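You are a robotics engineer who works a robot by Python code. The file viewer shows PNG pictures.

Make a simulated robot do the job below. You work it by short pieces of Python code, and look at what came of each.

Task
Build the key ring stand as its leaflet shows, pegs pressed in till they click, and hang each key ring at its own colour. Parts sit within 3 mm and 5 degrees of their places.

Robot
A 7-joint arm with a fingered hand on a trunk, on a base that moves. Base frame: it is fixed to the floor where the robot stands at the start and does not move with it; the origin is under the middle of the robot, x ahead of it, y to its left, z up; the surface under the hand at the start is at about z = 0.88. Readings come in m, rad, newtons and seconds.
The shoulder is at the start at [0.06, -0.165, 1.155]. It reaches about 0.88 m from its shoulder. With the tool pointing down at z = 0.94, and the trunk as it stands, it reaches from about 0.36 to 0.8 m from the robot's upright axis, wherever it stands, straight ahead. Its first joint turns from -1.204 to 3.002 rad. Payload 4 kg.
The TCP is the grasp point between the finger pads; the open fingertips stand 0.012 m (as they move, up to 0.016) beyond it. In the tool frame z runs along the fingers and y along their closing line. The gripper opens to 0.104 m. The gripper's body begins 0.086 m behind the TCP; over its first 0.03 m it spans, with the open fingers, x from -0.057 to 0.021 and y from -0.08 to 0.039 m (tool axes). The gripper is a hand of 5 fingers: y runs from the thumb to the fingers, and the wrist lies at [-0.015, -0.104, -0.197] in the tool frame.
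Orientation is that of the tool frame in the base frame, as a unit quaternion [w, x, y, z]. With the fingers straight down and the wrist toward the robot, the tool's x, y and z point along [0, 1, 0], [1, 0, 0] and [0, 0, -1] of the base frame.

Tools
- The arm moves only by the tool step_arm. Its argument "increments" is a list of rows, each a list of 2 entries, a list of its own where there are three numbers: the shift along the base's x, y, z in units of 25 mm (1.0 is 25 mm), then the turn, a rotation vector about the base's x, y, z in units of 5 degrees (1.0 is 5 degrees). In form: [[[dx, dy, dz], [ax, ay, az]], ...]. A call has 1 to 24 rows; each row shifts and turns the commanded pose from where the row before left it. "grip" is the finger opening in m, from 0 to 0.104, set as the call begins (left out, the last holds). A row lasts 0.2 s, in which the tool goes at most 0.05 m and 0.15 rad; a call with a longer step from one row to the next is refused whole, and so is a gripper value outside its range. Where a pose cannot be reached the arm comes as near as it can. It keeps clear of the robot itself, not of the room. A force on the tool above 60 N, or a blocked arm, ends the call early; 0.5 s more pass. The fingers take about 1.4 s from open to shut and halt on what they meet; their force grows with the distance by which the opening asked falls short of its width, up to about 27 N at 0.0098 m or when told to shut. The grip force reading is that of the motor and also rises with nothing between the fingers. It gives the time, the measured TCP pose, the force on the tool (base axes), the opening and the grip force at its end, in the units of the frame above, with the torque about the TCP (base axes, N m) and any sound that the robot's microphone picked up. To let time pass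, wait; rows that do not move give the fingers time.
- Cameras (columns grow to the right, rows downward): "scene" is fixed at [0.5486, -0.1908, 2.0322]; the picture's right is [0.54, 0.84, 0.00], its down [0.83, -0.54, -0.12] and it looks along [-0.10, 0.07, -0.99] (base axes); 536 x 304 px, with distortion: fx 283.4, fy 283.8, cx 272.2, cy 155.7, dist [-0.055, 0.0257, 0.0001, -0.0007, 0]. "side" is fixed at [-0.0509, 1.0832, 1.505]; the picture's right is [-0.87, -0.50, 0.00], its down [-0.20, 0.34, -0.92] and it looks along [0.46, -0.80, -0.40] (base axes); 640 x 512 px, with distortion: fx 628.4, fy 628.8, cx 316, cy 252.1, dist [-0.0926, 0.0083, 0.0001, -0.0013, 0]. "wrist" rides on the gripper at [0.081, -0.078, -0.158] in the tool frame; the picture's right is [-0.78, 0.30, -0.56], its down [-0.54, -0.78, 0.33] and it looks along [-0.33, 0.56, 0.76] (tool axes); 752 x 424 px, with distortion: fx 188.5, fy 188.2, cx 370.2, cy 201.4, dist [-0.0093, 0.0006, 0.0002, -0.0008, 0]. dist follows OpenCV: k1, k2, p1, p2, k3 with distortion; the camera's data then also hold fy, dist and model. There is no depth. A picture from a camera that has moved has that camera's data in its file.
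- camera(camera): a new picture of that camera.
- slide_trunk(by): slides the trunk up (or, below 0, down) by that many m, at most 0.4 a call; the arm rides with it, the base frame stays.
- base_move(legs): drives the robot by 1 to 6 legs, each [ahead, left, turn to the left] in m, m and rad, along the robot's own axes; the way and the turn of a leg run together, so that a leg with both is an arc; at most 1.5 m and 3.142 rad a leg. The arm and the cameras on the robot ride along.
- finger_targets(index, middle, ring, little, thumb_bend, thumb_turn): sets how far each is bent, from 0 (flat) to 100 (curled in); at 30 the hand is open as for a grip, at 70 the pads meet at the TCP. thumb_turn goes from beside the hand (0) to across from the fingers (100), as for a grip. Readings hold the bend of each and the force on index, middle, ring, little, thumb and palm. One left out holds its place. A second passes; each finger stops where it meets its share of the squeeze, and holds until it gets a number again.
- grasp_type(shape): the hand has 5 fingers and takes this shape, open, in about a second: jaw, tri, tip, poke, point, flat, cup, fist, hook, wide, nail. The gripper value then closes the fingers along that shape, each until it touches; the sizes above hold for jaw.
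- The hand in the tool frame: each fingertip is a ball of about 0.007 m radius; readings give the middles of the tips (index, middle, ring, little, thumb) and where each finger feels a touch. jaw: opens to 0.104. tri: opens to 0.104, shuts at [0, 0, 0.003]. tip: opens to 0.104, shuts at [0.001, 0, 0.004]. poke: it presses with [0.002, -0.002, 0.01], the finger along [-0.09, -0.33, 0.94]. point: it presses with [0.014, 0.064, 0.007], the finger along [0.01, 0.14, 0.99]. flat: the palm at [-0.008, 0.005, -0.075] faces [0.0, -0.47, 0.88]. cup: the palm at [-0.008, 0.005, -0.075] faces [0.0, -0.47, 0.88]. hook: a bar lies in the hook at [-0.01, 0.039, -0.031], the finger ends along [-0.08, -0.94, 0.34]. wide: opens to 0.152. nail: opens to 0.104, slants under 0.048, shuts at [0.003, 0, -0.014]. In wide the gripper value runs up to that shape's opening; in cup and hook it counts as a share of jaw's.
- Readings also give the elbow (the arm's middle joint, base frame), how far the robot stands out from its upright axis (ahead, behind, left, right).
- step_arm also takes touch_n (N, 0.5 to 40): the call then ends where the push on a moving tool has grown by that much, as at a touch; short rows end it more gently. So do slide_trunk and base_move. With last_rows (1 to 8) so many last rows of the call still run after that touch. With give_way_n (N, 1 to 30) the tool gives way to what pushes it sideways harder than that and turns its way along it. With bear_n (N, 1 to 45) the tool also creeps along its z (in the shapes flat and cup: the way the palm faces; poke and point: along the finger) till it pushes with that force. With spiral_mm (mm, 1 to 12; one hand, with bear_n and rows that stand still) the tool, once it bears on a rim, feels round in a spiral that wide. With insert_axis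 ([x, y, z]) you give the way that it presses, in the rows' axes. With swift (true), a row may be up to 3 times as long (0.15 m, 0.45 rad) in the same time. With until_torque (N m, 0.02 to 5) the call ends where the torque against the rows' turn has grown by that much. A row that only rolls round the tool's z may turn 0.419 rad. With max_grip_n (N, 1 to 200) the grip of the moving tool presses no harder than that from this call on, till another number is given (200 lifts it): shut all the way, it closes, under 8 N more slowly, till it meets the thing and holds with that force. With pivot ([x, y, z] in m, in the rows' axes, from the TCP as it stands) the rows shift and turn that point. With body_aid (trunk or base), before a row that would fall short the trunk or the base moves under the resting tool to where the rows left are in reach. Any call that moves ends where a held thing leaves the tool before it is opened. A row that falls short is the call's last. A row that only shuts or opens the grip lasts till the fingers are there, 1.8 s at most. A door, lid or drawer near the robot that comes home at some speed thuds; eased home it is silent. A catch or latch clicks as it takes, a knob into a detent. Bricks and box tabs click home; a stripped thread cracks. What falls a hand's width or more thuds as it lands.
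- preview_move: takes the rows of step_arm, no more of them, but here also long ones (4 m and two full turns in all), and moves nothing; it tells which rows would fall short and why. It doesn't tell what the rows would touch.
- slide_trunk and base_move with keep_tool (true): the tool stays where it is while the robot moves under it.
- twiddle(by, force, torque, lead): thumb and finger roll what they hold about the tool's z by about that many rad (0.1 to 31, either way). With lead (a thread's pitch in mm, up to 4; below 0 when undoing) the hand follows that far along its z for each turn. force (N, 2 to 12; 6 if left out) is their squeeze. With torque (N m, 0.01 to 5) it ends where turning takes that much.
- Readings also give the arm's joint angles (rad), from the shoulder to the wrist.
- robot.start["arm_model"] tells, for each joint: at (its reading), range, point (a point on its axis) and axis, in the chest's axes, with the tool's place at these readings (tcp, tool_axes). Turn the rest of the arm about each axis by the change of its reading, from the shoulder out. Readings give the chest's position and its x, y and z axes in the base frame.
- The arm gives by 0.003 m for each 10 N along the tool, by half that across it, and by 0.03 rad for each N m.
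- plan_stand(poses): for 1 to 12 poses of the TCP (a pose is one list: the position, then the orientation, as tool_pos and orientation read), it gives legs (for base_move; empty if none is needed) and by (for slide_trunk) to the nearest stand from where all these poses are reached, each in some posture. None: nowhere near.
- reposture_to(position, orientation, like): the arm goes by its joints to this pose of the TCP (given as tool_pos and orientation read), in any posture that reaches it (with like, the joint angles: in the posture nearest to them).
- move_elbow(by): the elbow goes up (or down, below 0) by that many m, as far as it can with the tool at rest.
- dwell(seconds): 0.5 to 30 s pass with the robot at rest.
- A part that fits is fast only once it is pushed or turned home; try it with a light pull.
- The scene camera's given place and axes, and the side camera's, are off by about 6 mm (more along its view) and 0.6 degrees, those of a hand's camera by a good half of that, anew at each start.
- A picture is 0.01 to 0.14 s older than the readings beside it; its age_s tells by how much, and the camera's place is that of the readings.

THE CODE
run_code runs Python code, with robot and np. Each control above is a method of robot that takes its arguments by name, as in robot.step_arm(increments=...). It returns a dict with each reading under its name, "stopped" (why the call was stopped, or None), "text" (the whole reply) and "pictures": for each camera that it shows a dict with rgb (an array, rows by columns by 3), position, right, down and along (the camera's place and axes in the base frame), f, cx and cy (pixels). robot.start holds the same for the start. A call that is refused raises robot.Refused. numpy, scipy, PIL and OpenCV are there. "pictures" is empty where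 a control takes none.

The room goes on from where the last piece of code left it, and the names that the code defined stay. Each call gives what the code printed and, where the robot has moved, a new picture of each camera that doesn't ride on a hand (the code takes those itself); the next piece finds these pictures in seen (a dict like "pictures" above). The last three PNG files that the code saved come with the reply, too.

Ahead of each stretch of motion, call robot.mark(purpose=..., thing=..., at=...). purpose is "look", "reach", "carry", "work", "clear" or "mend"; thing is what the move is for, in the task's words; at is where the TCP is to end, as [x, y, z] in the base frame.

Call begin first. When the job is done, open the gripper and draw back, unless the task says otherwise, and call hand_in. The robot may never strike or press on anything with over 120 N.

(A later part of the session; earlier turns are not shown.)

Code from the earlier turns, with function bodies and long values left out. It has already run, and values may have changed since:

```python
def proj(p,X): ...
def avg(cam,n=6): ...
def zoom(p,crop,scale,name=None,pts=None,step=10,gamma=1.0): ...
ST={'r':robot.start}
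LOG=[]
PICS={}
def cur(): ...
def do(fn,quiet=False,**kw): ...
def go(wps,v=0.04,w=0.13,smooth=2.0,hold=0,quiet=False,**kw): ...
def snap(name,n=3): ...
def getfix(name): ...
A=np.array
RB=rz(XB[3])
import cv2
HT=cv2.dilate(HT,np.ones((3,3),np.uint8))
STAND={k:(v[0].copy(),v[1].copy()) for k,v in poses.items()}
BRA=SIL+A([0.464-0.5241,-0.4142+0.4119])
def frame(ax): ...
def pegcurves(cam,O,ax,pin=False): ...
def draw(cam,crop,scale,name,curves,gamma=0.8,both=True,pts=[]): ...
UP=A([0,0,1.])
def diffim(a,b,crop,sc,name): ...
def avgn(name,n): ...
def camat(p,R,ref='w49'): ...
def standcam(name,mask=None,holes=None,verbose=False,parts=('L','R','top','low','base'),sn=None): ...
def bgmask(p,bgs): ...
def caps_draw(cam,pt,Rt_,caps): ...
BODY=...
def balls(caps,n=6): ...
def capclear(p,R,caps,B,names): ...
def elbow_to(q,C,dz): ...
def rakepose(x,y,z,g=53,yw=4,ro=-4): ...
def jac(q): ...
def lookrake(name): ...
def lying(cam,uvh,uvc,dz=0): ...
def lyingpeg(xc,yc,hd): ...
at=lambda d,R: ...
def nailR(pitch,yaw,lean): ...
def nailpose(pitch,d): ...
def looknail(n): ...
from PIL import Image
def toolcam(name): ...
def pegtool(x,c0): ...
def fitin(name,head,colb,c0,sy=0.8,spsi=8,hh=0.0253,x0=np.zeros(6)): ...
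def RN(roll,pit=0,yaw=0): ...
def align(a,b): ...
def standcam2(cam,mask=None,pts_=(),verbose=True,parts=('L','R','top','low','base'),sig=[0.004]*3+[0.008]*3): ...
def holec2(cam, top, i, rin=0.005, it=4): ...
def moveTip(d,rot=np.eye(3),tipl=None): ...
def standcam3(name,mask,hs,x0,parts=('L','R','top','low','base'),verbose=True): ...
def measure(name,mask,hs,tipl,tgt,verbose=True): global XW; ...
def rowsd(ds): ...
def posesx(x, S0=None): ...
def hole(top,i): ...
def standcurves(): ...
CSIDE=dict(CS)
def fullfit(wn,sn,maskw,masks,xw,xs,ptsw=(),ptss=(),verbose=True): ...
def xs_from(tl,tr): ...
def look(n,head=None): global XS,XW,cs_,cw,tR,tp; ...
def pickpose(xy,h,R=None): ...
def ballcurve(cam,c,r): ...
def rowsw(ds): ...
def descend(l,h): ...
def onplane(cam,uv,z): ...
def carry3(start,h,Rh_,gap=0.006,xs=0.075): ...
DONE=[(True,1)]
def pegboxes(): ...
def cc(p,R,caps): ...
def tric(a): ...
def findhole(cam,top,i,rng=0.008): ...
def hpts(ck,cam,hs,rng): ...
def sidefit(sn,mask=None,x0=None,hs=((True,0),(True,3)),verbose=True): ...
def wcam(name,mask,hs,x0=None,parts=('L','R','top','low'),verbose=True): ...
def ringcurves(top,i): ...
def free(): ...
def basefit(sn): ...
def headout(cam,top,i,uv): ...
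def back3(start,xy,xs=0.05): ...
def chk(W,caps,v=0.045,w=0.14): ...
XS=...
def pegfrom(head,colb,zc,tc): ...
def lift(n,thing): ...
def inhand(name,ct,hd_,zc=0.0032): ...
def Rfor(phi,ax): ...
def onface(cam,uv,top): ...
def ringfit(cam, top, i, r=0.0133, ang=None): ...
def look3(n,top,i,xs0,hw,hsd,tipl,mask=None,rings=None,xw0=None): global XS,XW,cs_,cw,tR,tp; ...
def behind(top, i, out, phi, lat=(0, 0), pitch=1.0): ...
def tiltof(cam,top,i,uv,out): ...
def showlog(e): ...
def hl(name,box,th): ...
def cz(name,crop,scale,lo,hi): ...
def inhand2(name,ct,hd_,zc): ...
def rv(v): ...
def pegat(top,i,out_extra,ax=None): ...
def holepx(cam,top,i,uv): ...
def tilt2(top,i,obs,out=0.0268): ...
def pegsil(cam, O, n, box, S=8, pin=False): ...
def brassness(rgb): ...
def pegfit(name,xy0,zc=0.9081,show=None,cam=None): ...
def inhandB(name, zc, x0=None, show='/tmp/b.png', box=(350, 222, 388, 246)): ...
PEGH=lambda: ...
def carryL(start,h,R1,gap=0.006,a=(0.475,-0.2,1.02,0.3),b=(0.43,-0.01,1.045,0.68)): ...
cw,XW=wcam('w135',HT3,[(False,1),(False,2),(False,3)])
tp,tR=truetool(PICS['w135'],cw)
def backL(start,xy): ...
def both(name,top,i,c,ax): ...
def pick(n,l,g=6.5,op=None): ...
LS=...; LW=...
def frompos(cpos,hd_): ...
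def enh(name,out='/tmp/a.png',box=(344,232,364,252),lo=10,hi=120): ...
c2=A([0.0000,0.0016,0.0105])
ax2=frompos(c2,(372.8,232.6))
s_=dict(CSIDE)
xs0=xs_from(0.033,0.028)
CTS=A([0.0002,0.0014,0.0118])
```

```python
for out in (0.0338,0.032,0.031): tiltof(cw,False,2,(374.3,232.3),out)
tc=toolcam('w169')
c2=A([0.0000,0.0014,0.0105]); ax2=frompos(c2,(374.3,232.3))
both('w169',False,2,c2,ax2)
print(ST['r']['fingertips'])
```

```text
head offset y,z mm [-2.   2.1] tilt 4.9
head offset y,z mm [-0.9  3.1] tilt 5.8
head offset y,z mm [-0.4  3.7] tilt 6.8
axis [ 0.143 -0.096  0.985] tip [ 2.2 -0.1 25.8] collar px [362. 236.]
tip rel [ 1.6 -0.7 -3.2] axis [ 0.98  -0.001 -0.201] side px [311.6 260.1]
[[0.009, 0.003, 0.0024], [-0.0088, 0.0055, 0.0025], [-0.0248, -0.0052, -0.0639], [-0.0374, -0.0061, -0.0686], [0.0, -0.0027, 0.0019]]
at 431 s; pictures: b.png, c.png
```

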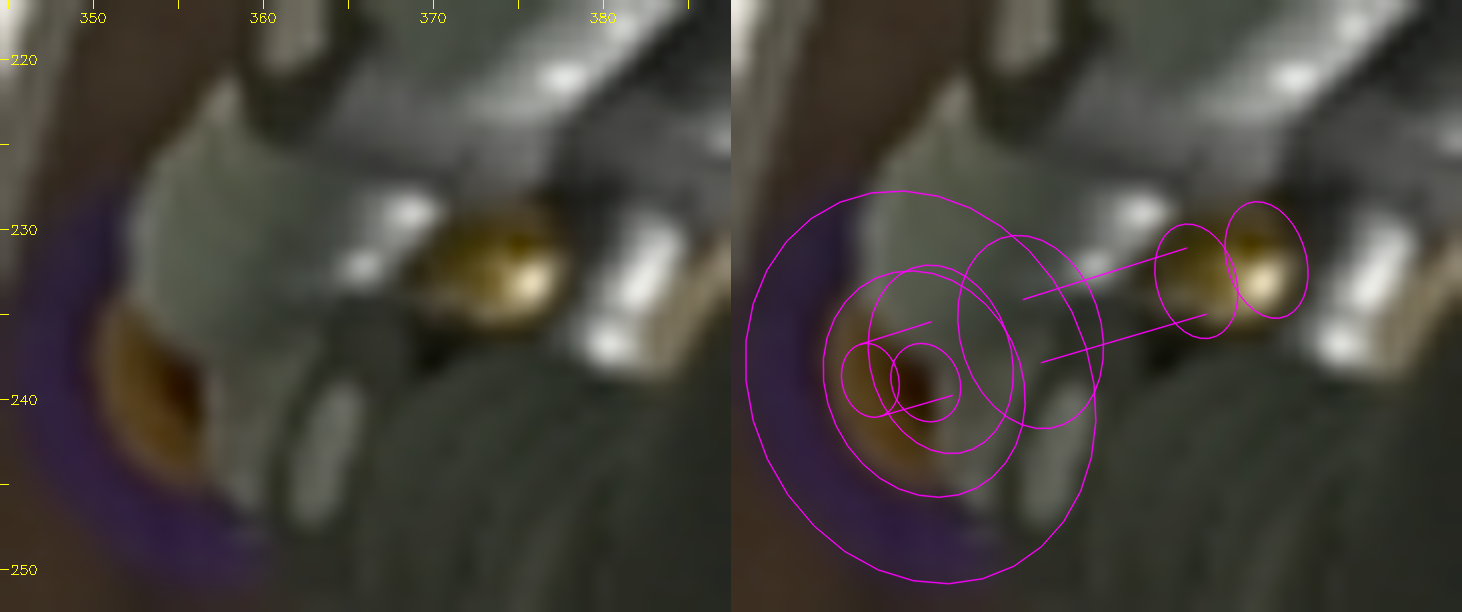

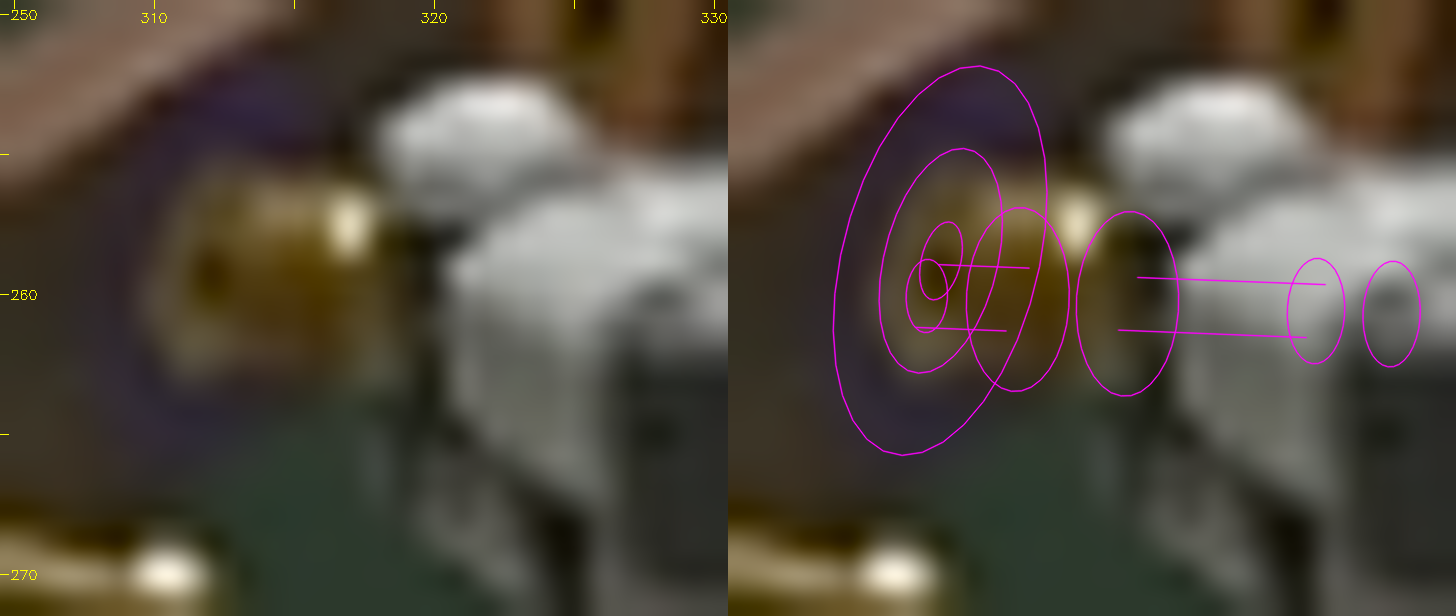

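```python
r=do('step_arm',increments=rowsd([[0.8,0.3,-0.7],[1.0,0.2,-0.6]]+[[1.2,0,-0.05]]*8),touch_n=9)
print(r['text'])
snap('w170',8); PICS['s170']=getfix('s'); s_=dict(CSIDE); s_['rgb']=avg('side',12)['rgb']
look3(170,False,2,XS.copy(),LW,LS,CTS)
zoom(PICS['w170'],(345,217,388,253),20,'/tmp/b.png',gamma=0.7,step=5)
print(proj(cw,hole(False,2)))
```

```text
t 433.1 | stopped None | tool_pos [0.4587, 0.1767, 1.0337] | ft_force [-8.3, 0.1, 1.5] | moment [0.0, -0.05, 0.0] | width 0.0 | grip_force 4.8 | finger forces [0.2, 7.2, 0.0, 0.0, 3.2, 0.1] | joint angles [1.056, 0.419, -1.41, 2.089, -0.325, -0.906, -0.11] | elbow [0.2578, -0.2559, 1.0014]
    touch : [None, [-0.004, 0.0016, 0.0055], None, None, [-0.0002, 0.0022, 0.0029]]
    heard : snap
t: 433.1
tool_pos: [0.4587, 0.1767, 1.0337]
orientation: [0.688, 0.013, 0.724, 0.049]
ft_force: [-8.3, 0.1, 1.5]
moment: [0.0, -0.05, 0.0]
width: 0.0
grip_force: 4.8
shape: tri
bend: [71.0, 72.0, 100.0, 100.0, 71.0, 100.0]
finger forces: [0.2, 7.2, 0.0, 0.0, 3.2, 0.1]
fingertips: [[0.0079, 0.0027, 0.0037], [-0.0088, 0.002, 0.0011], [-0.0248, -0.0052, -0.0639], [-0.0374, -0.0061, -0.0686], [0.0, -0.0027, 0.0019]]
touch: [-, [-0.004, 0.0016, 0.0055], -, -, [-0.0002, 0.0022, 0.0029]]
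joint angles: [1.056, 0.419, -1.41, 2.089, -0.325, -0.906, -0.11]
elbow: [0.2578, -0.2559, 1.0014]
joints allow a turn about the tool's z of: [1.92, -2.967]
trunk travel left (down, up): [-0.652, 0.258]
robot x, y, heading: [-0.0838, 0.0286, -0.002]
stands out: [0.555, 0.24, 0.24, 0.35]
chest position: [-0.0811, 0.029, 1.1573]
chest axes: [[1.0, 0.0001, -0.0007], [-0.0001, 1.0, 0.0015], [0.0007, -0.0015, 1.0]]
heard: snap
pt res [[-0.23, 0.34], [-0.02, 0.2]]
{('w', 'L'): (96, 0.11), ('w', 'R'): (160, 0.29), ('w', 'top'): (50, 0.14), ('w', 'low'): (114, 0.12), ('w', 'base'): (139, 0.23), ('s', 'L'): (146, 0.18), ('s', 'R'): (64, 0.11), ('s', 'top'): (89, 0.16), ('s', 'low'): (71, 0.22), ('s', 'base'): (64, 0.18)}
cam [-2.8  2.7 -0.2 -1.8  1.1 -3. ] tilts [ 33.7  34.8 -14.  -10. ] top [ 8.5  3.   0.5 -5.5 -0.8 -4.6] low [ 4.5  0.9  2.7 -1.1 19.9 -0.5]
tip rel [-5.3 -1.8 -2.3]
[360.8685 236.8897]
at 433 s; pictures: scene, side, a.png, c.png, b.png
```

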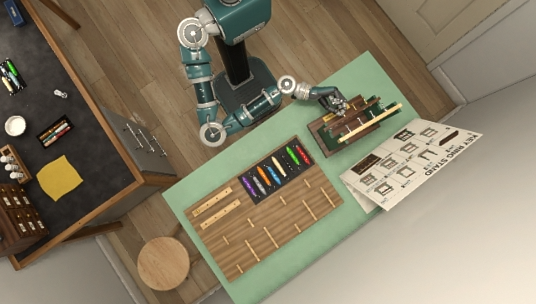

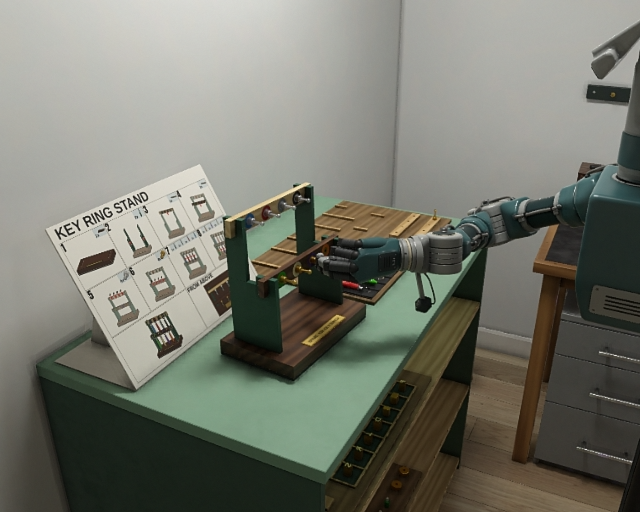

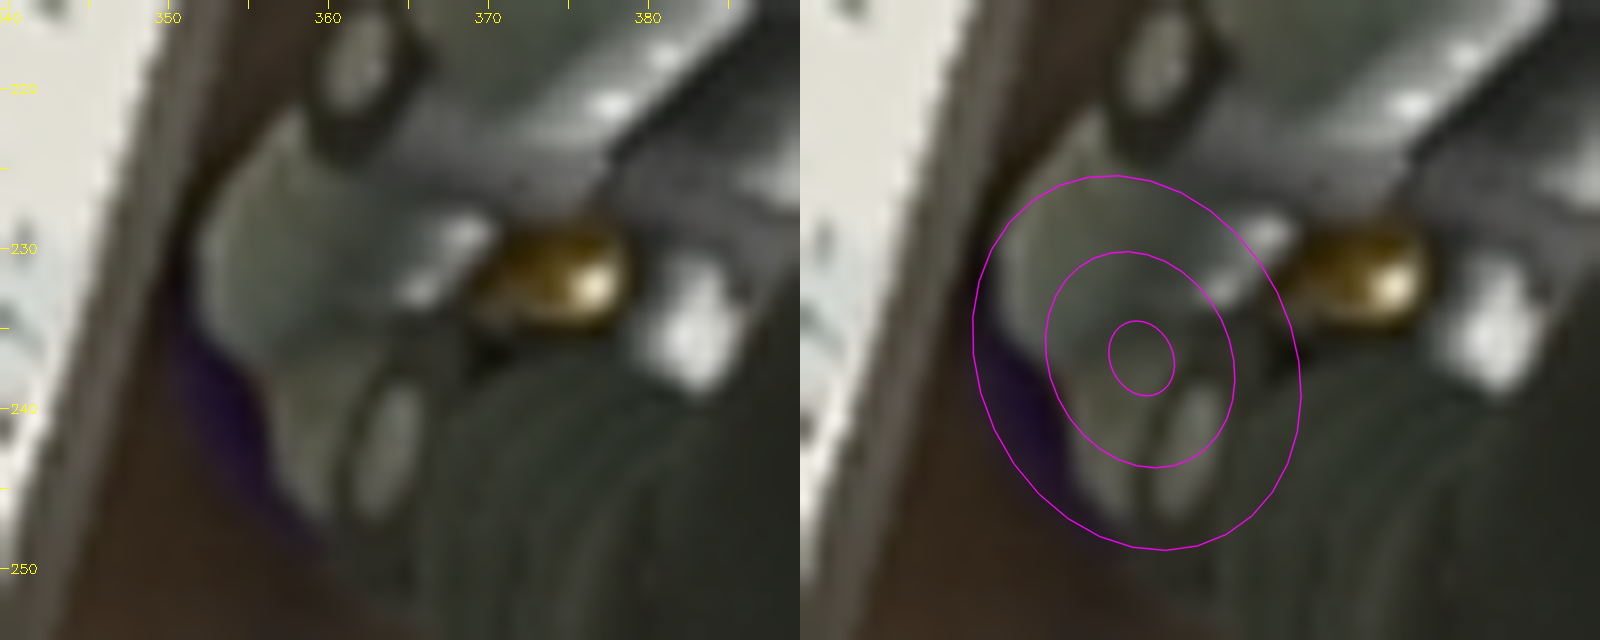

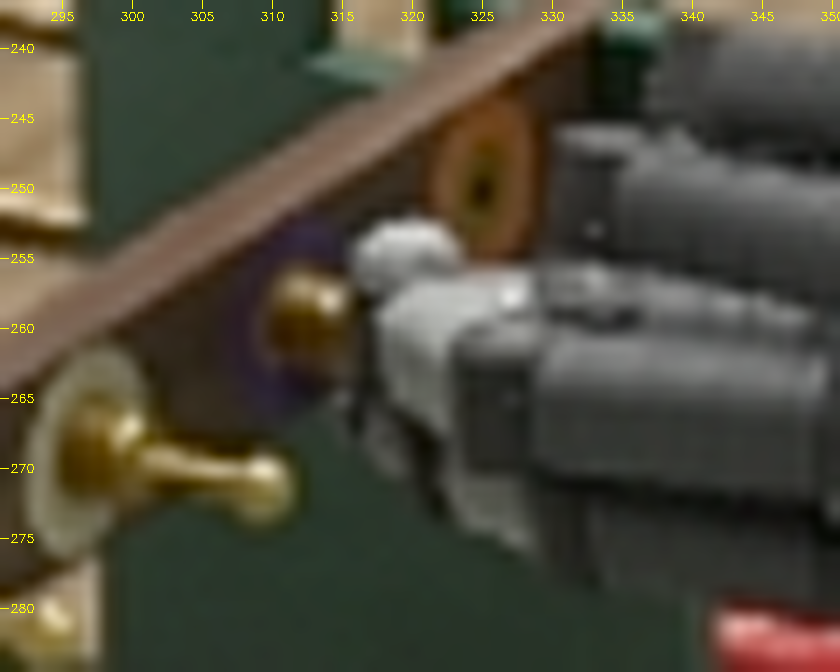

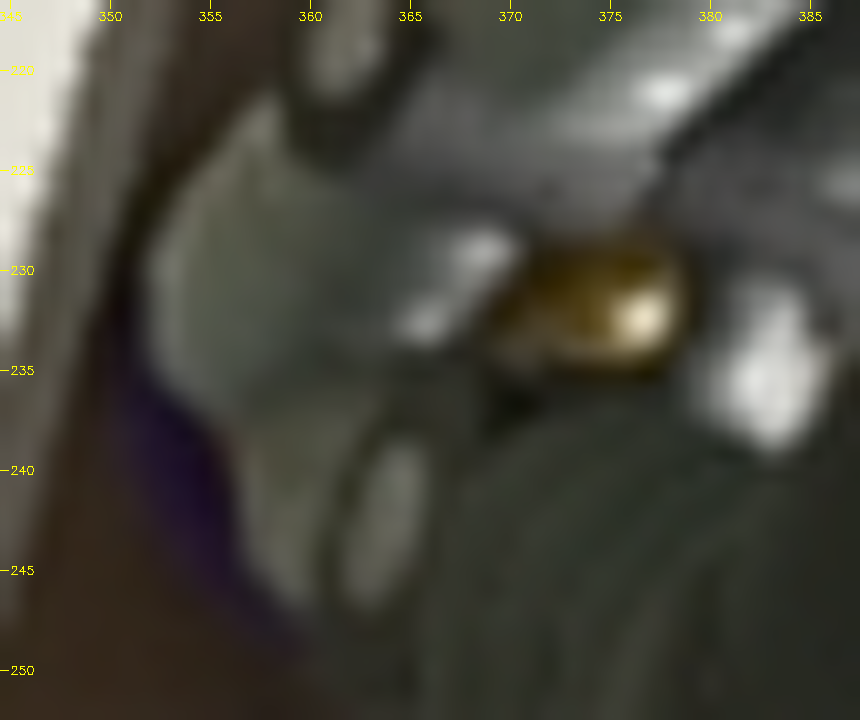

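```python
tiltof(cw,False,2,(375.4,231.5),0.0268)
for fn,kw,r in LOG[-32:]:
    if 404<r.get('t',0)<426 or 373<r.get('t',0)<380: print(fn,r.get('t'),{k:(v if k!='increments' else (len(v),np.round(np.sum([x[0] for x in v],0)*25,1))) for k,v in kw.items()},r.get('tool_pos'),r.get('width'),r.get('finger forces'),r.get('touch'))
```

```text
head offset y,z mm [-2.   0.9] tilt 4.7
step_arm 373.5 {'increments': (24, array([  15.1, -664.5,  -97.4]))} [0.4652, -0.389, 0.9346] 0.0132 [0.0, 0.0, 0.0, 0.1, 0.0, 0.1] None
step_arm 376.4 {'increments': (14, array([  0.9,  -1.3, -30.8])), 'touch_n': 1.5, 'grip': 0.02} [0.4666, -0.3911, 0.9088] 0.0188 [0.0, 0.8, 0.0, 0.1, 0.0, 0.1] [None, [-0.0119, 0.0152, 0.0124], None, None, None]
step_arm 377.6 {'increments': (4, array([-0.9, -0.3, -2. ])), 'grip': 0.0, 'max_grip_n': 7} [0.4651, -0.3916, 0.9081] 0.0017 [5.9, 2.4, 0.0, 0.1, 9.1, 0.1] [[0.0065, 0.01, 0.0097], [-0.0042, 0.0051, 0.0035], None, None, [0.0013, -0.008, 0.0083]]
step_arm 379.0 {'increments': (5, array([ 0.,  0., 14.]))} [0.4657, -0.3929, 0.9217] 0.001 [3.8, 2.7, 0.0, 0.0, 5.7, 0.0] [[0.0063, 0.0049, 0.004], [-0.0038, 0.0058, 0.0038], None, None, [-0.0012, -0.004, 0.0046]]
step_arm 404.6 {'increments': (11, array([10.2,  1.1, -1.6])), 'touch_n': 9.0} [0.4598, 0.2286, 1.0357] 0.0 [0.2, 5.3, 0.0, 0.0, 3.6, 0.1] [None, [-0.0043, 0.0008, 0.0067], None, None, [0.0008, -0.0005, 0.0059]]
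step_arm 406.2 {'increments': (7, array([-16. ,  -0.5,  -2.1]))} [0.4504, 0.2278, 1.0326] 0.0 [0.0, 0.9, 0.0, 0.0, 0.0, 0.0] [None, [-0.0025, 0.0054, -0.0006], None, None, None]
step_arm 407.3 {'increments': (1, array([0, 0, 0])), 'grip': 0.02, 'max_grip_n': 12} [0.4478, 0.2277, 1.0325] 0.0189 [0.1, 0.1, 0.0, 0.0, 0.0, 0.0] None
step_arm 412.7 {'increments': (23, array([  17.2, -664.6, -104.7]))} [0.4677, -0.436, 0.9274] 0.0192 [0.1, 0.1, 0.0, 0.1, 0.1, 0.0] None
step_arm 415.3 {'increments': (12, array([ -0.4,   0.6, -21.4])), 'touch_n': 1.5} [0.466, -0.4373, 0.9079] 0.0202 [0.1, 0.1, 0.1, 0.0, 0.0, 0.1] None
step_arm 417.3 {'increments': (7, array([ 0.9, -0. , -3.1])), 'grip': 0.0, 'max_grip_n': 6.5} [0.4657, -0.438, 0.9091] 0.0015 [11.7, 2.2, 0.1, 0.0, 6.4, 0.0] [[0.006, 0.009, 0.0089], [-0.0045, 0.0051, 0.0038], None, None, [0.0003, -0.0041, 0.0042]]
step_arm 418.3 {'increments': (4, array([-0.2, -0.2, -0.6]))} [0.4652, -0.4379, 0.9086] 0.0024 [4.6, 7.4, 0.0, 0.0, 9.6, 0.0] [[0.0065, 0.0053, 0.0043], [-0.0096, 0.0054, 0.0083], None, None, [-0.0001, -0.0071, 0.0067]]
step_arm 419.9 {'increments': (5, array([ 0.,  0., 14.]))} [0.4682, -0.4373, 0.9177] 0.0018 [4.9, 2.5, 0.0, 0.0, 5.7, 0.0] [[0.0062, 0.0046, 0.0049], [-0.0041, 0.0053, 0.0036], None, None, [0.0001, -0.0048, 0.0047]]
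step_arm 425.4 {'increments': (23, array([-20.7, 618.1, 114.7])), 'max_grip_n': 5} [0.446, 0.1816, 1.035] 0.0003 [0.2, 0.6, 0.0, 0.1, 1.3, 0.0] [[0.0048, 0.0064, 0.0073], [-0.0047, 0.0042, 0.0087], None, None, [-0.0007, -0.0011, 0.007]]
at 433 s; pictures: none, as the robot has not moved
```

```python
r=do('step_arm',increments=rowsd([[0,1.0,0],[0,1.0,0],[0,0.8,0],[0,0,0]]))
snap('w171',8); PICS['s171']=getfix('s'); s_=dict(CSIDE); s_['rgb']=avg('side',12)['rgb']
look3(171,False,2,XS.copy(),LW,LS,CTS)
zoom(PICS['w171'],(345,217,388,253),20,'/tmp/b.png',gamma=0.7,step=5)
print(proj(cw,hole(False,2)), proj(cw,hole(False,2)+STAND['low'][1][:,2]*0.0268))
```

```text
t 434.1 | stopped None | tool_pos [0.4583, 0.1798, 1.0348] | ft_force [-9.1, -1.7, 0.4] | moment [0.0, -0.03, 0.0] | width 0.0 | grip_force 4.5 | finger forces [0.2, 7.7, 0.0, 0.0, 4.4, 0.1] | joint angles [1.056, 0.408, -1.41, 2.082, -0.323, -0.911, -0.112] | elbow [0.2558, -0.2496, 1.0014]
    touch : [None, [-0.0039, 0.0016, 0.0048], None, None, [0.0001, 0.0008, 0.0043]]
pt res [[-0.2, 0.35], [-0.01, 0.19]]
{('w', 'L'): (96, 0.11), ('w', 'R'): (177, 0.2), ('w', 'top'): (53, 0.14), ('w', 'low'): (120, 0.15), ('w', 'base'): (139, 0.18), ('s', 'L'): (140, 0.16), ('s', 'R'): (69, 0.12), ('s', 'top'): (85, 0.09), ('s', 'low'): (72, 0.23), ('s', 'base'): (65, 0.19)}
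cam [-3.3  2.7  0.5 -0.1  1.   0.1] tilts [ 33.   35.3 -24.1 -20.8] top [ 8.3  5.2  0.6 -3.5  4.2 -3.8] low [ 4.8  2.5  2.8 -0.   8.4  0.1]
tip rel [-5.  -0.8 -2.2]
[360.713  237.6436] [374.6981 229.9915]
at 434 s; pictures: scene, side, a.png, c.png, b.png
```

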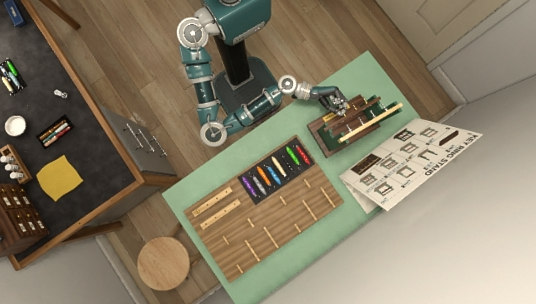

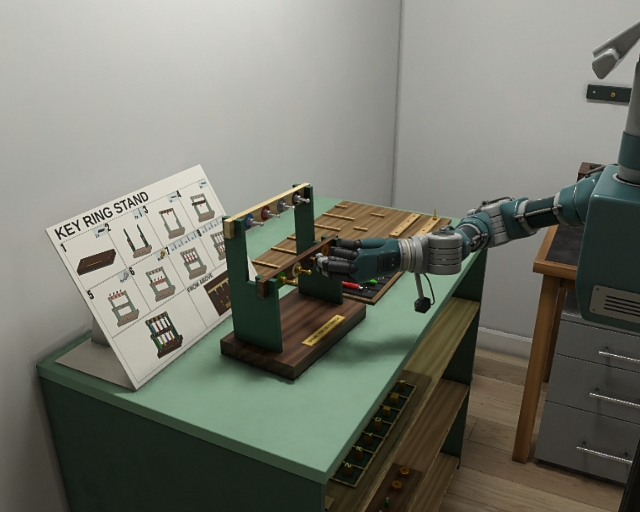

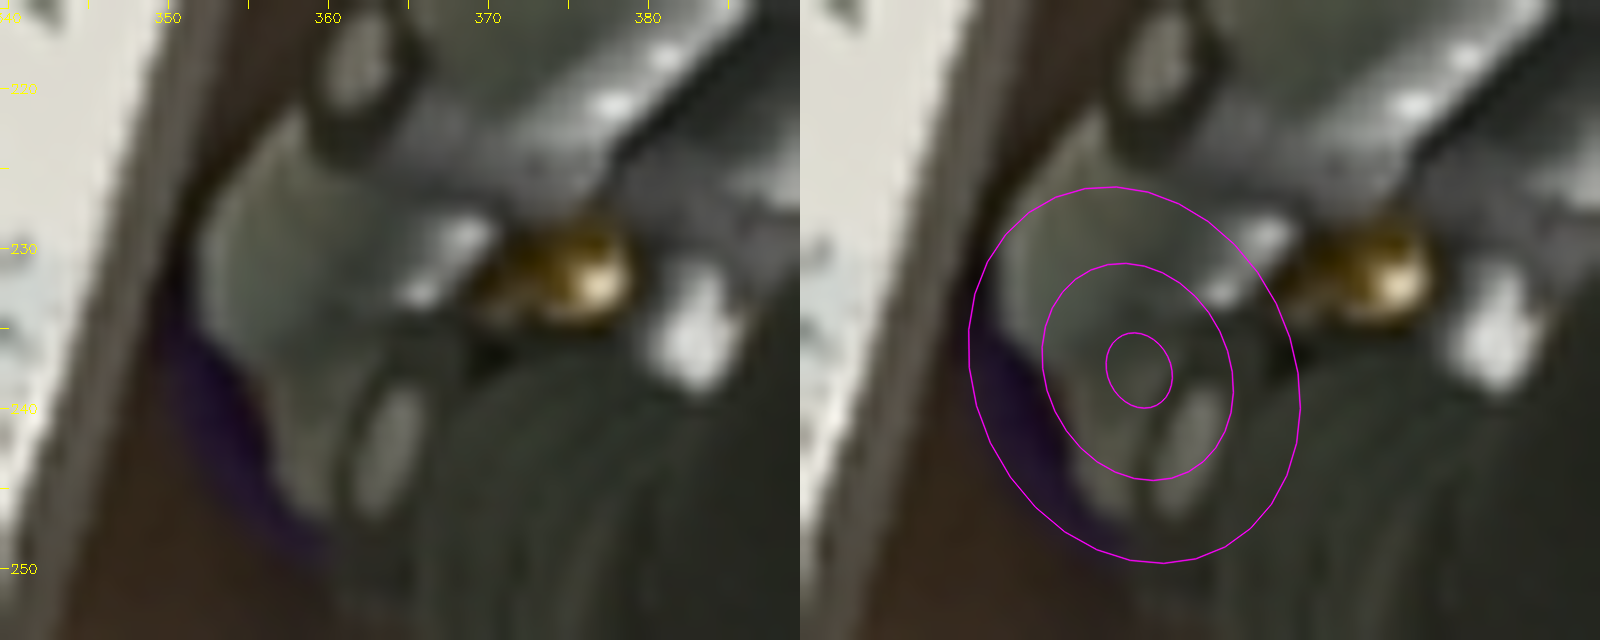

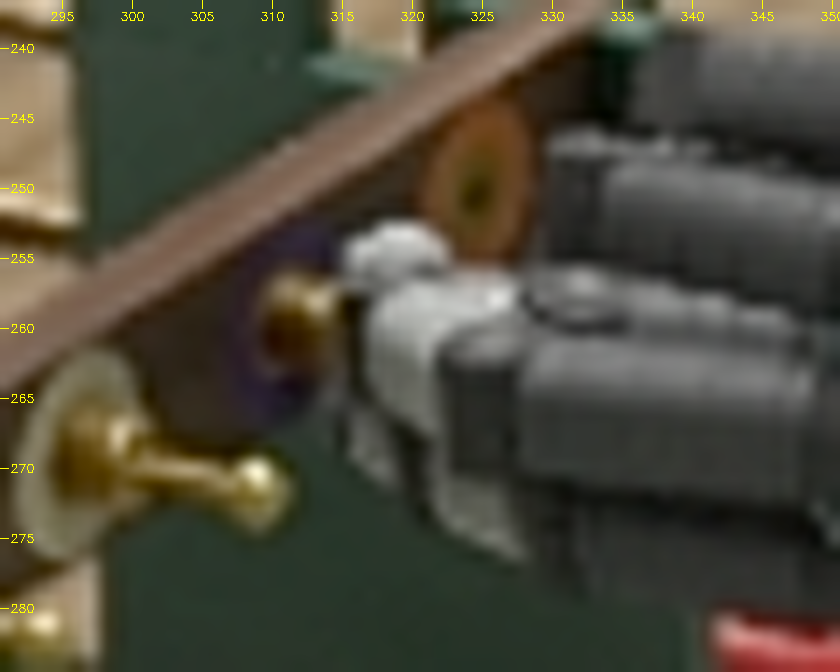

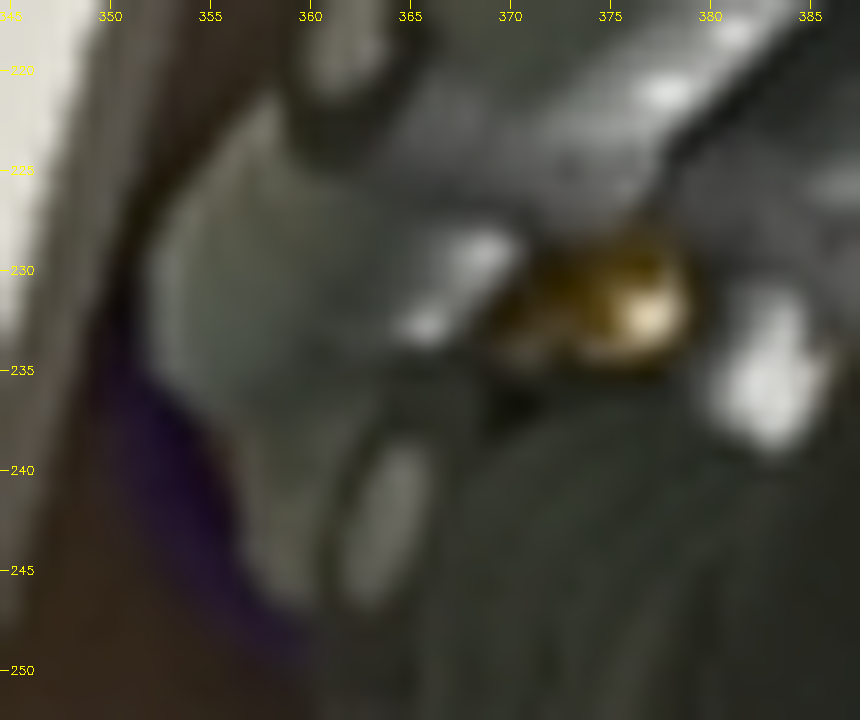

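```python
tiltof(cw,False,2,(375.7,231.2),0.0268)
cv=pegcurves(cw,hole(False,2),STAND['low'][1][:,2],True)
draw(cw,(360,220,388,245),26,'/tmp/b.png',cv,gamma=0.6)
```

```text
head offset y,z mm [-0.7  1.4] tilt 3.3
at 434 s; pictures: b.png
```

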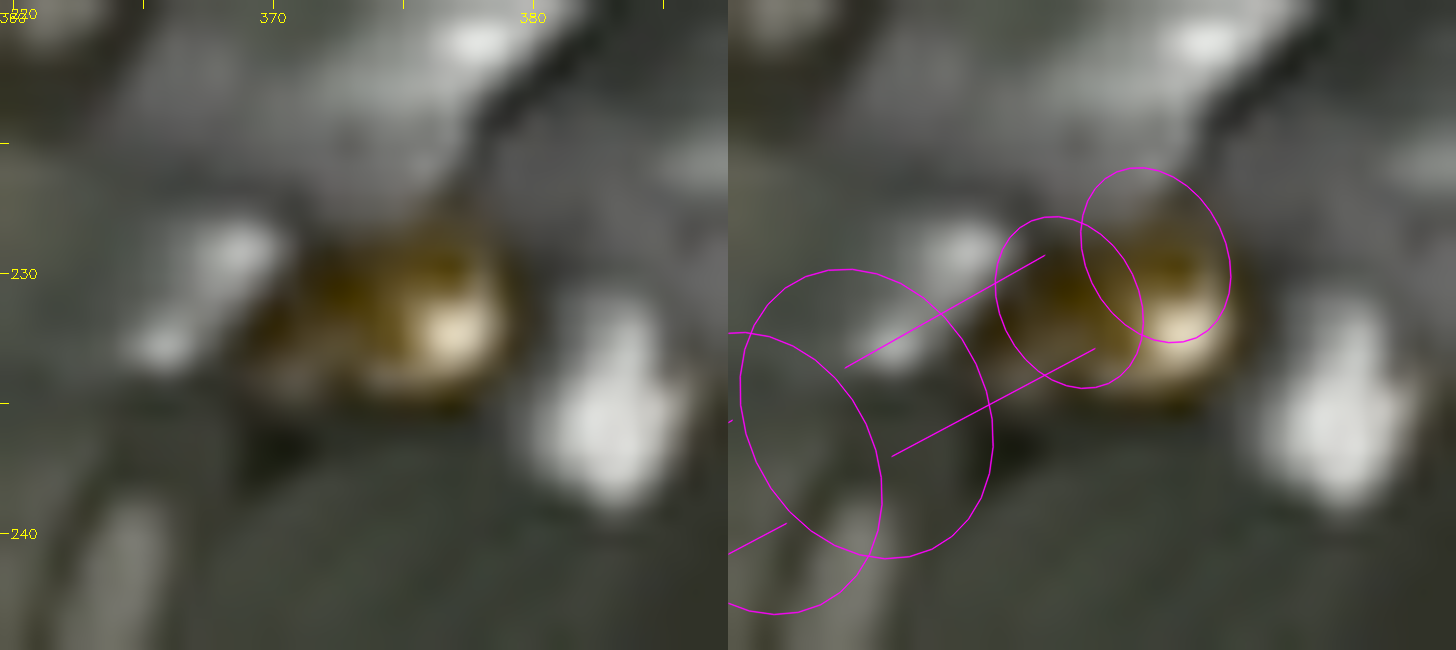

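```python
r=do('step_arm',increments=rowsd([[0,0,-0.6],[0,0,-0.5],[0,0,0]]))
p0,R0=cur()
robot.mark(purpose='clear',thing='brass peg',at=[float(x) for x in np.round(p0+RB@A([-0.016,-0.003,-0.0012]),4)])
r=do('step_arm',increments=rowsd([[-2.0,-0.6,0.2],[-2.5,-0.8,0.0],[-2.5,-0.6,-0.3],[-2.5,-0.5,-0.5],[-2.5,-0.3,-0.4],[-2.5,0,-0.2],[-1.5,0,0]]))
r=do('step_arm',increments=rowsd([[0,0,0]]),grip=0.02,max_grip_n=12)
DONE.append((False,2))
snap('w172',8); PICS['s172']=getfix('s'); s_=dict(CSIDE); s_['rgb']=avg('side',12)['rgb']
look3(172,False,2,xs_from(0,0),LW,LS,CTS,mask=HT)
cv=pegcurves(cw,hole(False,2),STAND['low'][1][:,2],True)
draw(cw,(345,217,388,253),17,'/tmp/b.png',ringcurves(False,2)+cv,gamma=0.7)
print(proj(cw,hole(False,2)), proj(cw,hole(False,2)+STAND['low'][1][:,2]*0.0268))
```

```text
t 434.9 | stopped None | tool_pos [0.4581, 0.1798, 1.0344] | ft_force [-7.5, -1.6, 3.3] | moment [0.01, -0.05, 0.02] | width 0.0 | grip_force 5.9 | finger forces [0.3, 7.7, 0.0, 0.1, 4.0, 0.1] | joint angles [1.052, 0.408, -1.41, 2.08, -0.328, -0.909, -0.112] | elbow [0.2558, -0.2496, 1.0014]
    touch : [None, [-0.0043, 0.002, 0.0051], None, None, [0.0, 0.0025, 0.0044]]
t 436.8 | stopped None | tool_pos [0.4462, 0.178, 1.0314] | ft_force [1.5, -0.2, 0.8] | moment [0.02, 0.0, -0.04] | width 0.0 | grip_force 3.1 | finger forces [0.0, 2.0, 0.0, 0.0, 0.1, 0.1] | joint angles [1.033, 0.412, -1.417, 2.124, -0.344, -0.948, -0.122] | elbow [0.2529, -0.252, 0.9952]
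    touch : [None, [-0.0031, 0.0073, -0.0005], None, None, None]
t 438.0 | stopped None | tool_pos [0.4462, 0.1792, 1.0301] | ft_force [-0.1, 0.5, 0.4] | moment [0.01, -0.02, 0.0] | width 0.0209 | grip_force 0.0 | finger forces [0.0, 0.1, 0.0, 0.1, 0.0, 0.0] | joint angles [1.031, 0.412, -1.417, 2.124, -0.344, -0.948, -0.122] | elbow [0.2529, -0.252, 0.9952]
    mean force : [0.68, -0.21, 0.37]
pt res [[-0.13, 0.37], [-0.04, 0.15]]
{('w', 'L'): (104, 0.09), ('w', 'R'): (187, 0.18), ('w', 'top'): (47, 0.15), ('w', 'low'): (115, 0.15), ('w', 'base'): (130, 0.15), ('s', 'L'): (138, 0.21), ('s', 'R'): (71, 0.17), ('s', 'top'): (82, 0.15), ('s', 'low'): (75, 0.14), ('s', 'base'): (65, 0.18)}
cam [-4.2  3.   0.3 -0.6  1.3 -1.2] tilts [-1.2 -0.3 -1.   1.3] top [  0.3   0.   -0.3  -2.9 -28.4  -4.7] low [-0.6 -0.5 -0.2 -0.3 -8.2 -0.6]
tip rel [-12.    0.3  -3.5]
[358.3376 240.7373] [371.2629 233.4625]
at 438 s; pictures: scene, side, a.png, c.png, b.png
```

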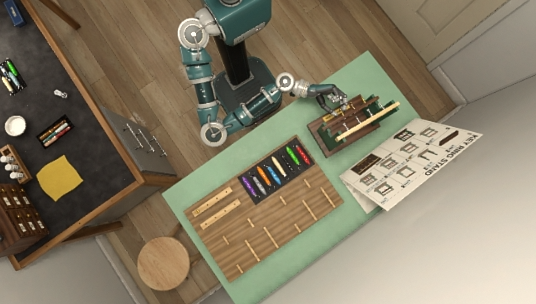

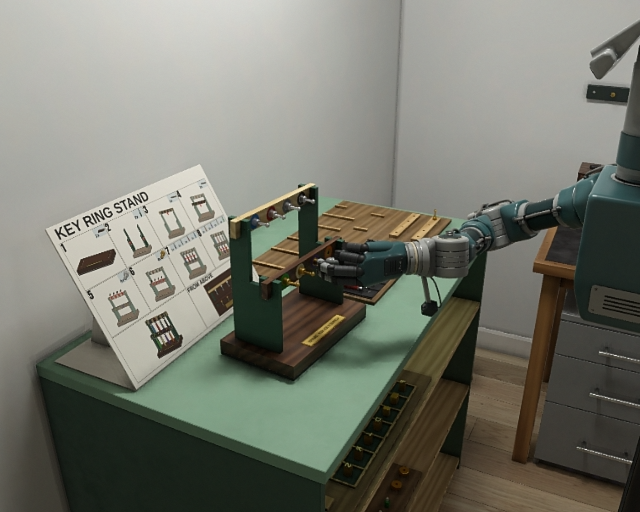

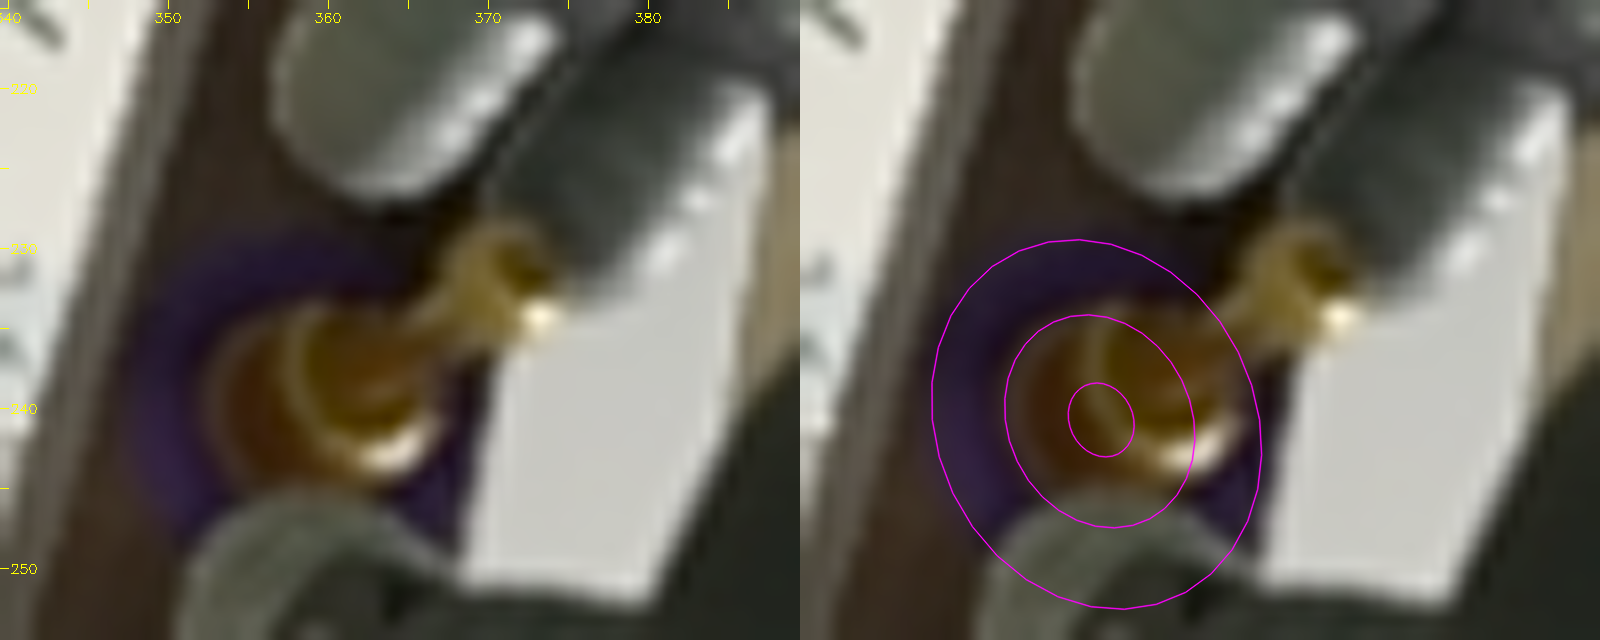

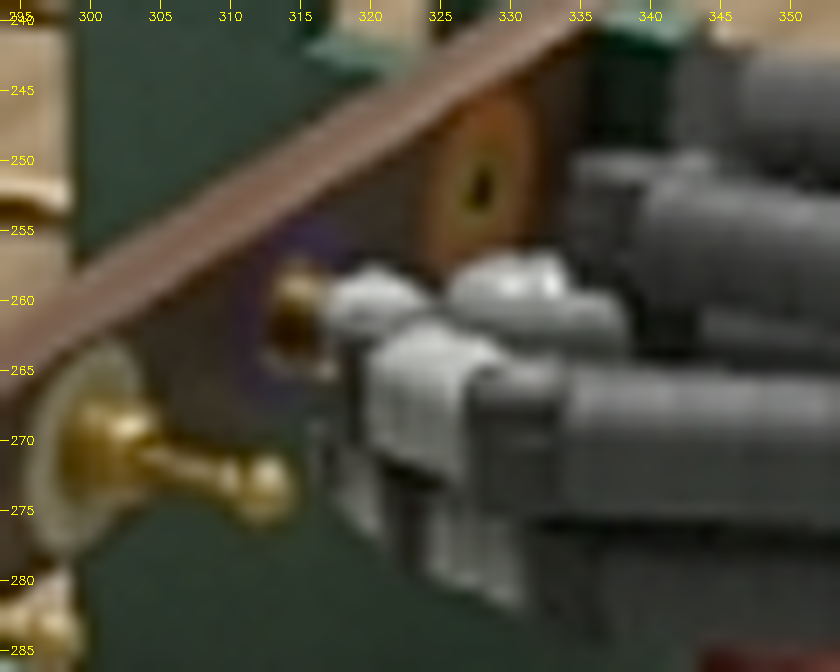

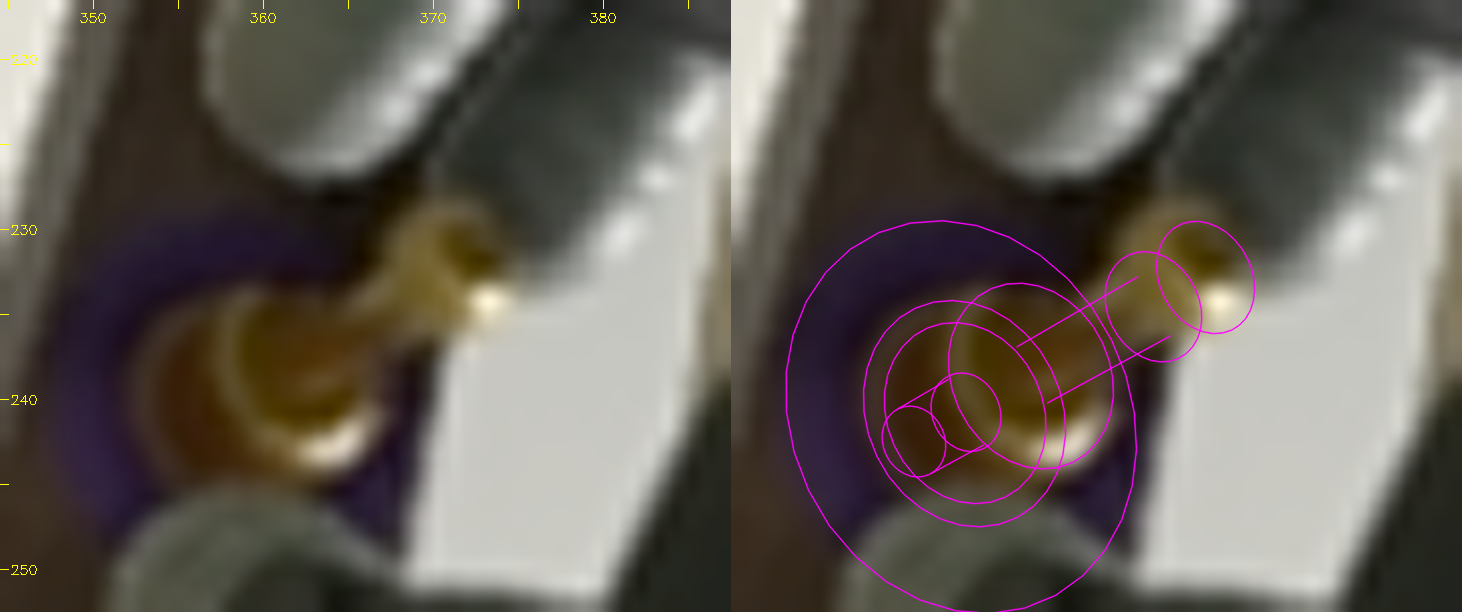

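```python
tiltof(cw,False,2,(370.8,232.2),0.0268)
print(BRA)
Wb=backL(cur(),A(BRA[3][:2])+[-0.0005,0.001])
print(chk(Wb,BODY+tric(0.0177),0.05,0.145))
```

```text
head offset y,z mm [ 1.1 -0.8] tilt 2.9
[[ 0.4617 -0.3463]
 [ 0.4634 -0.3926]
 [ 0.4651 -0.4389]
 [ 0.4667 -0.4852]]
23 err 0.0001 margin 0.06 [0.048 0.101 0.096] [ 0.46  1.29 -0.32  1.58  0.95 -1.12  0.59] elbow [ 0.038 -0.459  1.076]
[1.8, 4.6, 19.0, 36.7, 36.0, 30.4, 42.3, 57.6, 73.4, 97.6, 128.7, 129.5, 125.2, 120.9, 115.1, 107.6, 99.9, 92.3, 84.8, 73.3, 55.1, 39.4, 33.8]
(([array([ 1.0356,  0.4204, -1.415 ,  2.144 , -0.3304, -0.9603, -0.1268]), array([ 1.021 ,  0.4155, -1.4262,  2.1877, -0.3452, -1.0064, -0.1381]), array([ 0.9937,  0.4373, -1.4288,  2.2604, -0.3659, -1.0654, -0.1385]), array([ 0.9544,  0.5066, -1.4006,  2.3449, -0.3813, -1.1153, -0.1019]), array([ 0.9127,  0.5747, -1.3435,  2.402 , -0.3806, -1.1655, -0.0322]), array([ 0.8803,  0.6109, -1.2768,  2.4265, -0.361 , -1.2266,  0.0436]), array([ 0.8563,  0.644 , -1.2045,  2.4437, -0.3223, -1.2878,  0.1187]), array([ 0.8394,  0.6766, -1.1266,  2.4537, -0.2654, -1.3469,  0.1926]), array([ 0.8228,  0.7151, -1.0451,  2.455 , -0.1973, -1.3959,  0.2689]), array([ 0.8025,  0.7617, -0.9613,  2.4462, -0.1205, -1.4301,  0.3486]), array([ 0.7825,  0.8111, -0.8757,  2.4258, -0.0323, -1.4537,  0.4268]), array([ 0.7652,  0.8589, -0.7902,  2.3923,  0.0664, -1.47  ,  0.4989]), array([ 0.7506,  0.9035, -0.7077,  2.3446,  0.1711, -1.4799,  0.5625]), array([ 0.7352,  0.9485, -0.6292,  2.2843,  0.2784, -1.4805,  0.6156]), array([ 0.6973,  1.0216, -0.5462,  2.222 ,  0.391 , -1.4475,  0.6597]), array([ 0.6322,  1.1217, -0.46  ,  2.1519,  0.5107, -1.3768,  0.6931]), array([ 0.5651,  1.2163, -0.3874,  2.0598,  0.6329, -1.2971,  0.7082]), array([ 0.5117,  1.2909, -0.3357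,  1.9436,  0.756 , -1.225 ,  0.696 ]), array([ 0.4869,  1.3332, -0.3068,  1.8029,  0.8745, -1.1774,  0.6471]), array([ 0.4869,  1.3333, -0.3009,  1.6788,  0.9454, -1.1603,  0.5931]), array([ 0.4772,  1.3159, -0.3075,  1.6123,  0.9604, -1.1433,  0.5785]), array([ 0.4623,  1.3009, -0.3152,  1.5862,  0.9547, -1.1261,  0.5848]), array([ 0.4583,  1.2947, -0.3181,  1.576 ,  0.9526, -1.1205,  0.586 ])], np.float64(8.813163582617294e-05), np.float64(0.05775632626282734), np.float64(0.9522080614496133), array([0.0481, 0.1008, 0.0964])), [1.8, 4.6, 19.0, 36.7, 36.0, 30.4, 42.3, 57.6, 73.4, 97.6, 128.7, 129.5, 125.2, 120.9, 115.1, 107.6, 99.9, 92.3, 84.8, 73.3, 55.1, 39.4, 33.8])
at 438 s; pictures: none, as the robot has not moved
```

```python
robot.mark(purpose='reach',thing='brass peg',at=[float(x) for x in np.round(Wb[-1][0]-UP*0.018,4)])
r=go(Wb,v=0.05,w=0.145)
snap('w173',6)
P,l=pegfit('w173',A(BRA[3][:2])+[-0.0005,0.001],show='/tmp/a.png')
print(r['fingertips'])
for fn,kw,r_ in LOG:
    if fn=='step_arm' and kw.get('grip')==0.0 and r_['tool_pos'][2]<0.92 and r_['t']>150: print(r_['t'],{k:(v if k!='increments' else np.round(A([x[0] for x in v])*25,1).tolist()) for k,v in kw.items()},r_['tool_pos'],r_['ft_force'],r_['width'],r_['finger forces'])
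```

```text
t 443.9 | stopped None | tool_pos [0.4669, -0.4839, 0.9277] | ft_force [-0.6, 0.4, -0.7] | moment [-0.01, 0.03, -0.01] | width 0.0209 | grip_force 0.0 | finger forces [0.1, 0.0, 0.0, 0.1, 0.1, 0.0] | joint angles [0.461, 1.3, -0.33, 1.599, 0.939, -1.127, 0.609] | elbow [0.0374, -0.4602, 1.0794]
   err mm [0.4 0.4 1.6] deg [-0.24  0.25 -0.03]
w173 peg [ 0.4684 -0.4846  0.9081] in tool mm [ 0.74  0.85 22.34] score 60.7 px [355.62 238.19]
[[0.0079, 0.0169, 0.0033], [-0.0093, 0.0166, 0.004], [-0.0249, -0.0066, -0.055], [-0.0372, -0.0075, -0.0606], [0.0003, -0.0174, 0.0028]]
182.3 {'increments': [[0, 0, 0], [0, 0, 0], [0, 0, 0], [0, 0, 0]], 'grip': 0.0, 'max_grip_n': 5, 'bear_n': 3} [0.4512, 0.2106, 0.9065] [0.9, 0.3, 2.0] 0.0001 [4.1, 0.0, 0.1, 0.1, 4.2, 0.0]
211.0 {'increments': [[0, 0, 0]], 'grip': 0.0, 'max_grip_n': 12} [0.5261, -0.3896, 0.9093] [0.8, 0.0, 6.1] 0.0015 [0.7, 4.3, 0.1, 0.0, 3.7, 0.0]
248.8 {'increments': [[0, 0, 0], [0, 0, 0]], 'grip': 0.0, 'max_grip_n': 12} [0.5277, -0.4339, 0.9112] [-0.4, 0.5, 0.9] 0.0048 [3.2, 5.2, 0.1, 0.0, 5.8, 0.1]
257.5 {'increments': [[0, 0, 0]], 'grip': 0.0, 'max_grip_n': 12} [0.5238, -0.4338, 0.9102] [-0.4, 0.1, 3.2] 0.0018 [8.6, 2.7, 0.0, 0.1, 7.9, 0.1]
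296.1 {'increments': [[0, 0, 0]], 'grip': 0.0, 'max_grip_n': 12} [0.5294, -0.4786, 0.9089] [-1.0, 0.3, 2.6] 0.0049 [0.6, 2.4, 0.0, 0.1, 3.8, 0.1]
339.8 {'increments': [[-0.1, 0.3, -1.2], [0.0, 0.0, -0.8], [0.0, 0.0, 0.0], [0.0, 0.0, 0.0]], 'grip': 0.0, 'max_grip_n': 7} [0.4631, -0.3437, 0.9086] [-0.5, -0.7, 2.4] 0.0045 [3.5, 3.4, 0.0, 0.0, 6.5, 0.1]
377.6 {'increments': [[-0.9, -0.3, -1.2], [0.0, 0.0, -0.8], [0.0, 0.0, 0.0], [0.0, 0.0, 0.0]], 'grip': 0.0, 'max_grip_n': 7} [0.4651, -0.3916, 0.9081] [0.5, 0.9, 3.6] 0.0017 [5.9, 2.4, 0.0, 0.1, 9.1, 0.1]
417.3 {'increments': [[0.9, -0.0, -0.3], [0.0, 0.0, 0.0], [0.0, 0.0, 0.0], [0.0, 0.0, -1.0], [0.0, 0.0, -1.0], [0.0, 0.0, -0.8], [0.0, 0.0, 0.0]], 'grip': 0.0, 'max_grip_n': 6.5} [0.4657, -0.438, 0.9091] [0.5, -0.8, 6.0] 0.0015 [11.7, 2.2, 0.1, 0.0, 6.4, 0.0]
at 444 s; pictures: scene, side, a.png
```

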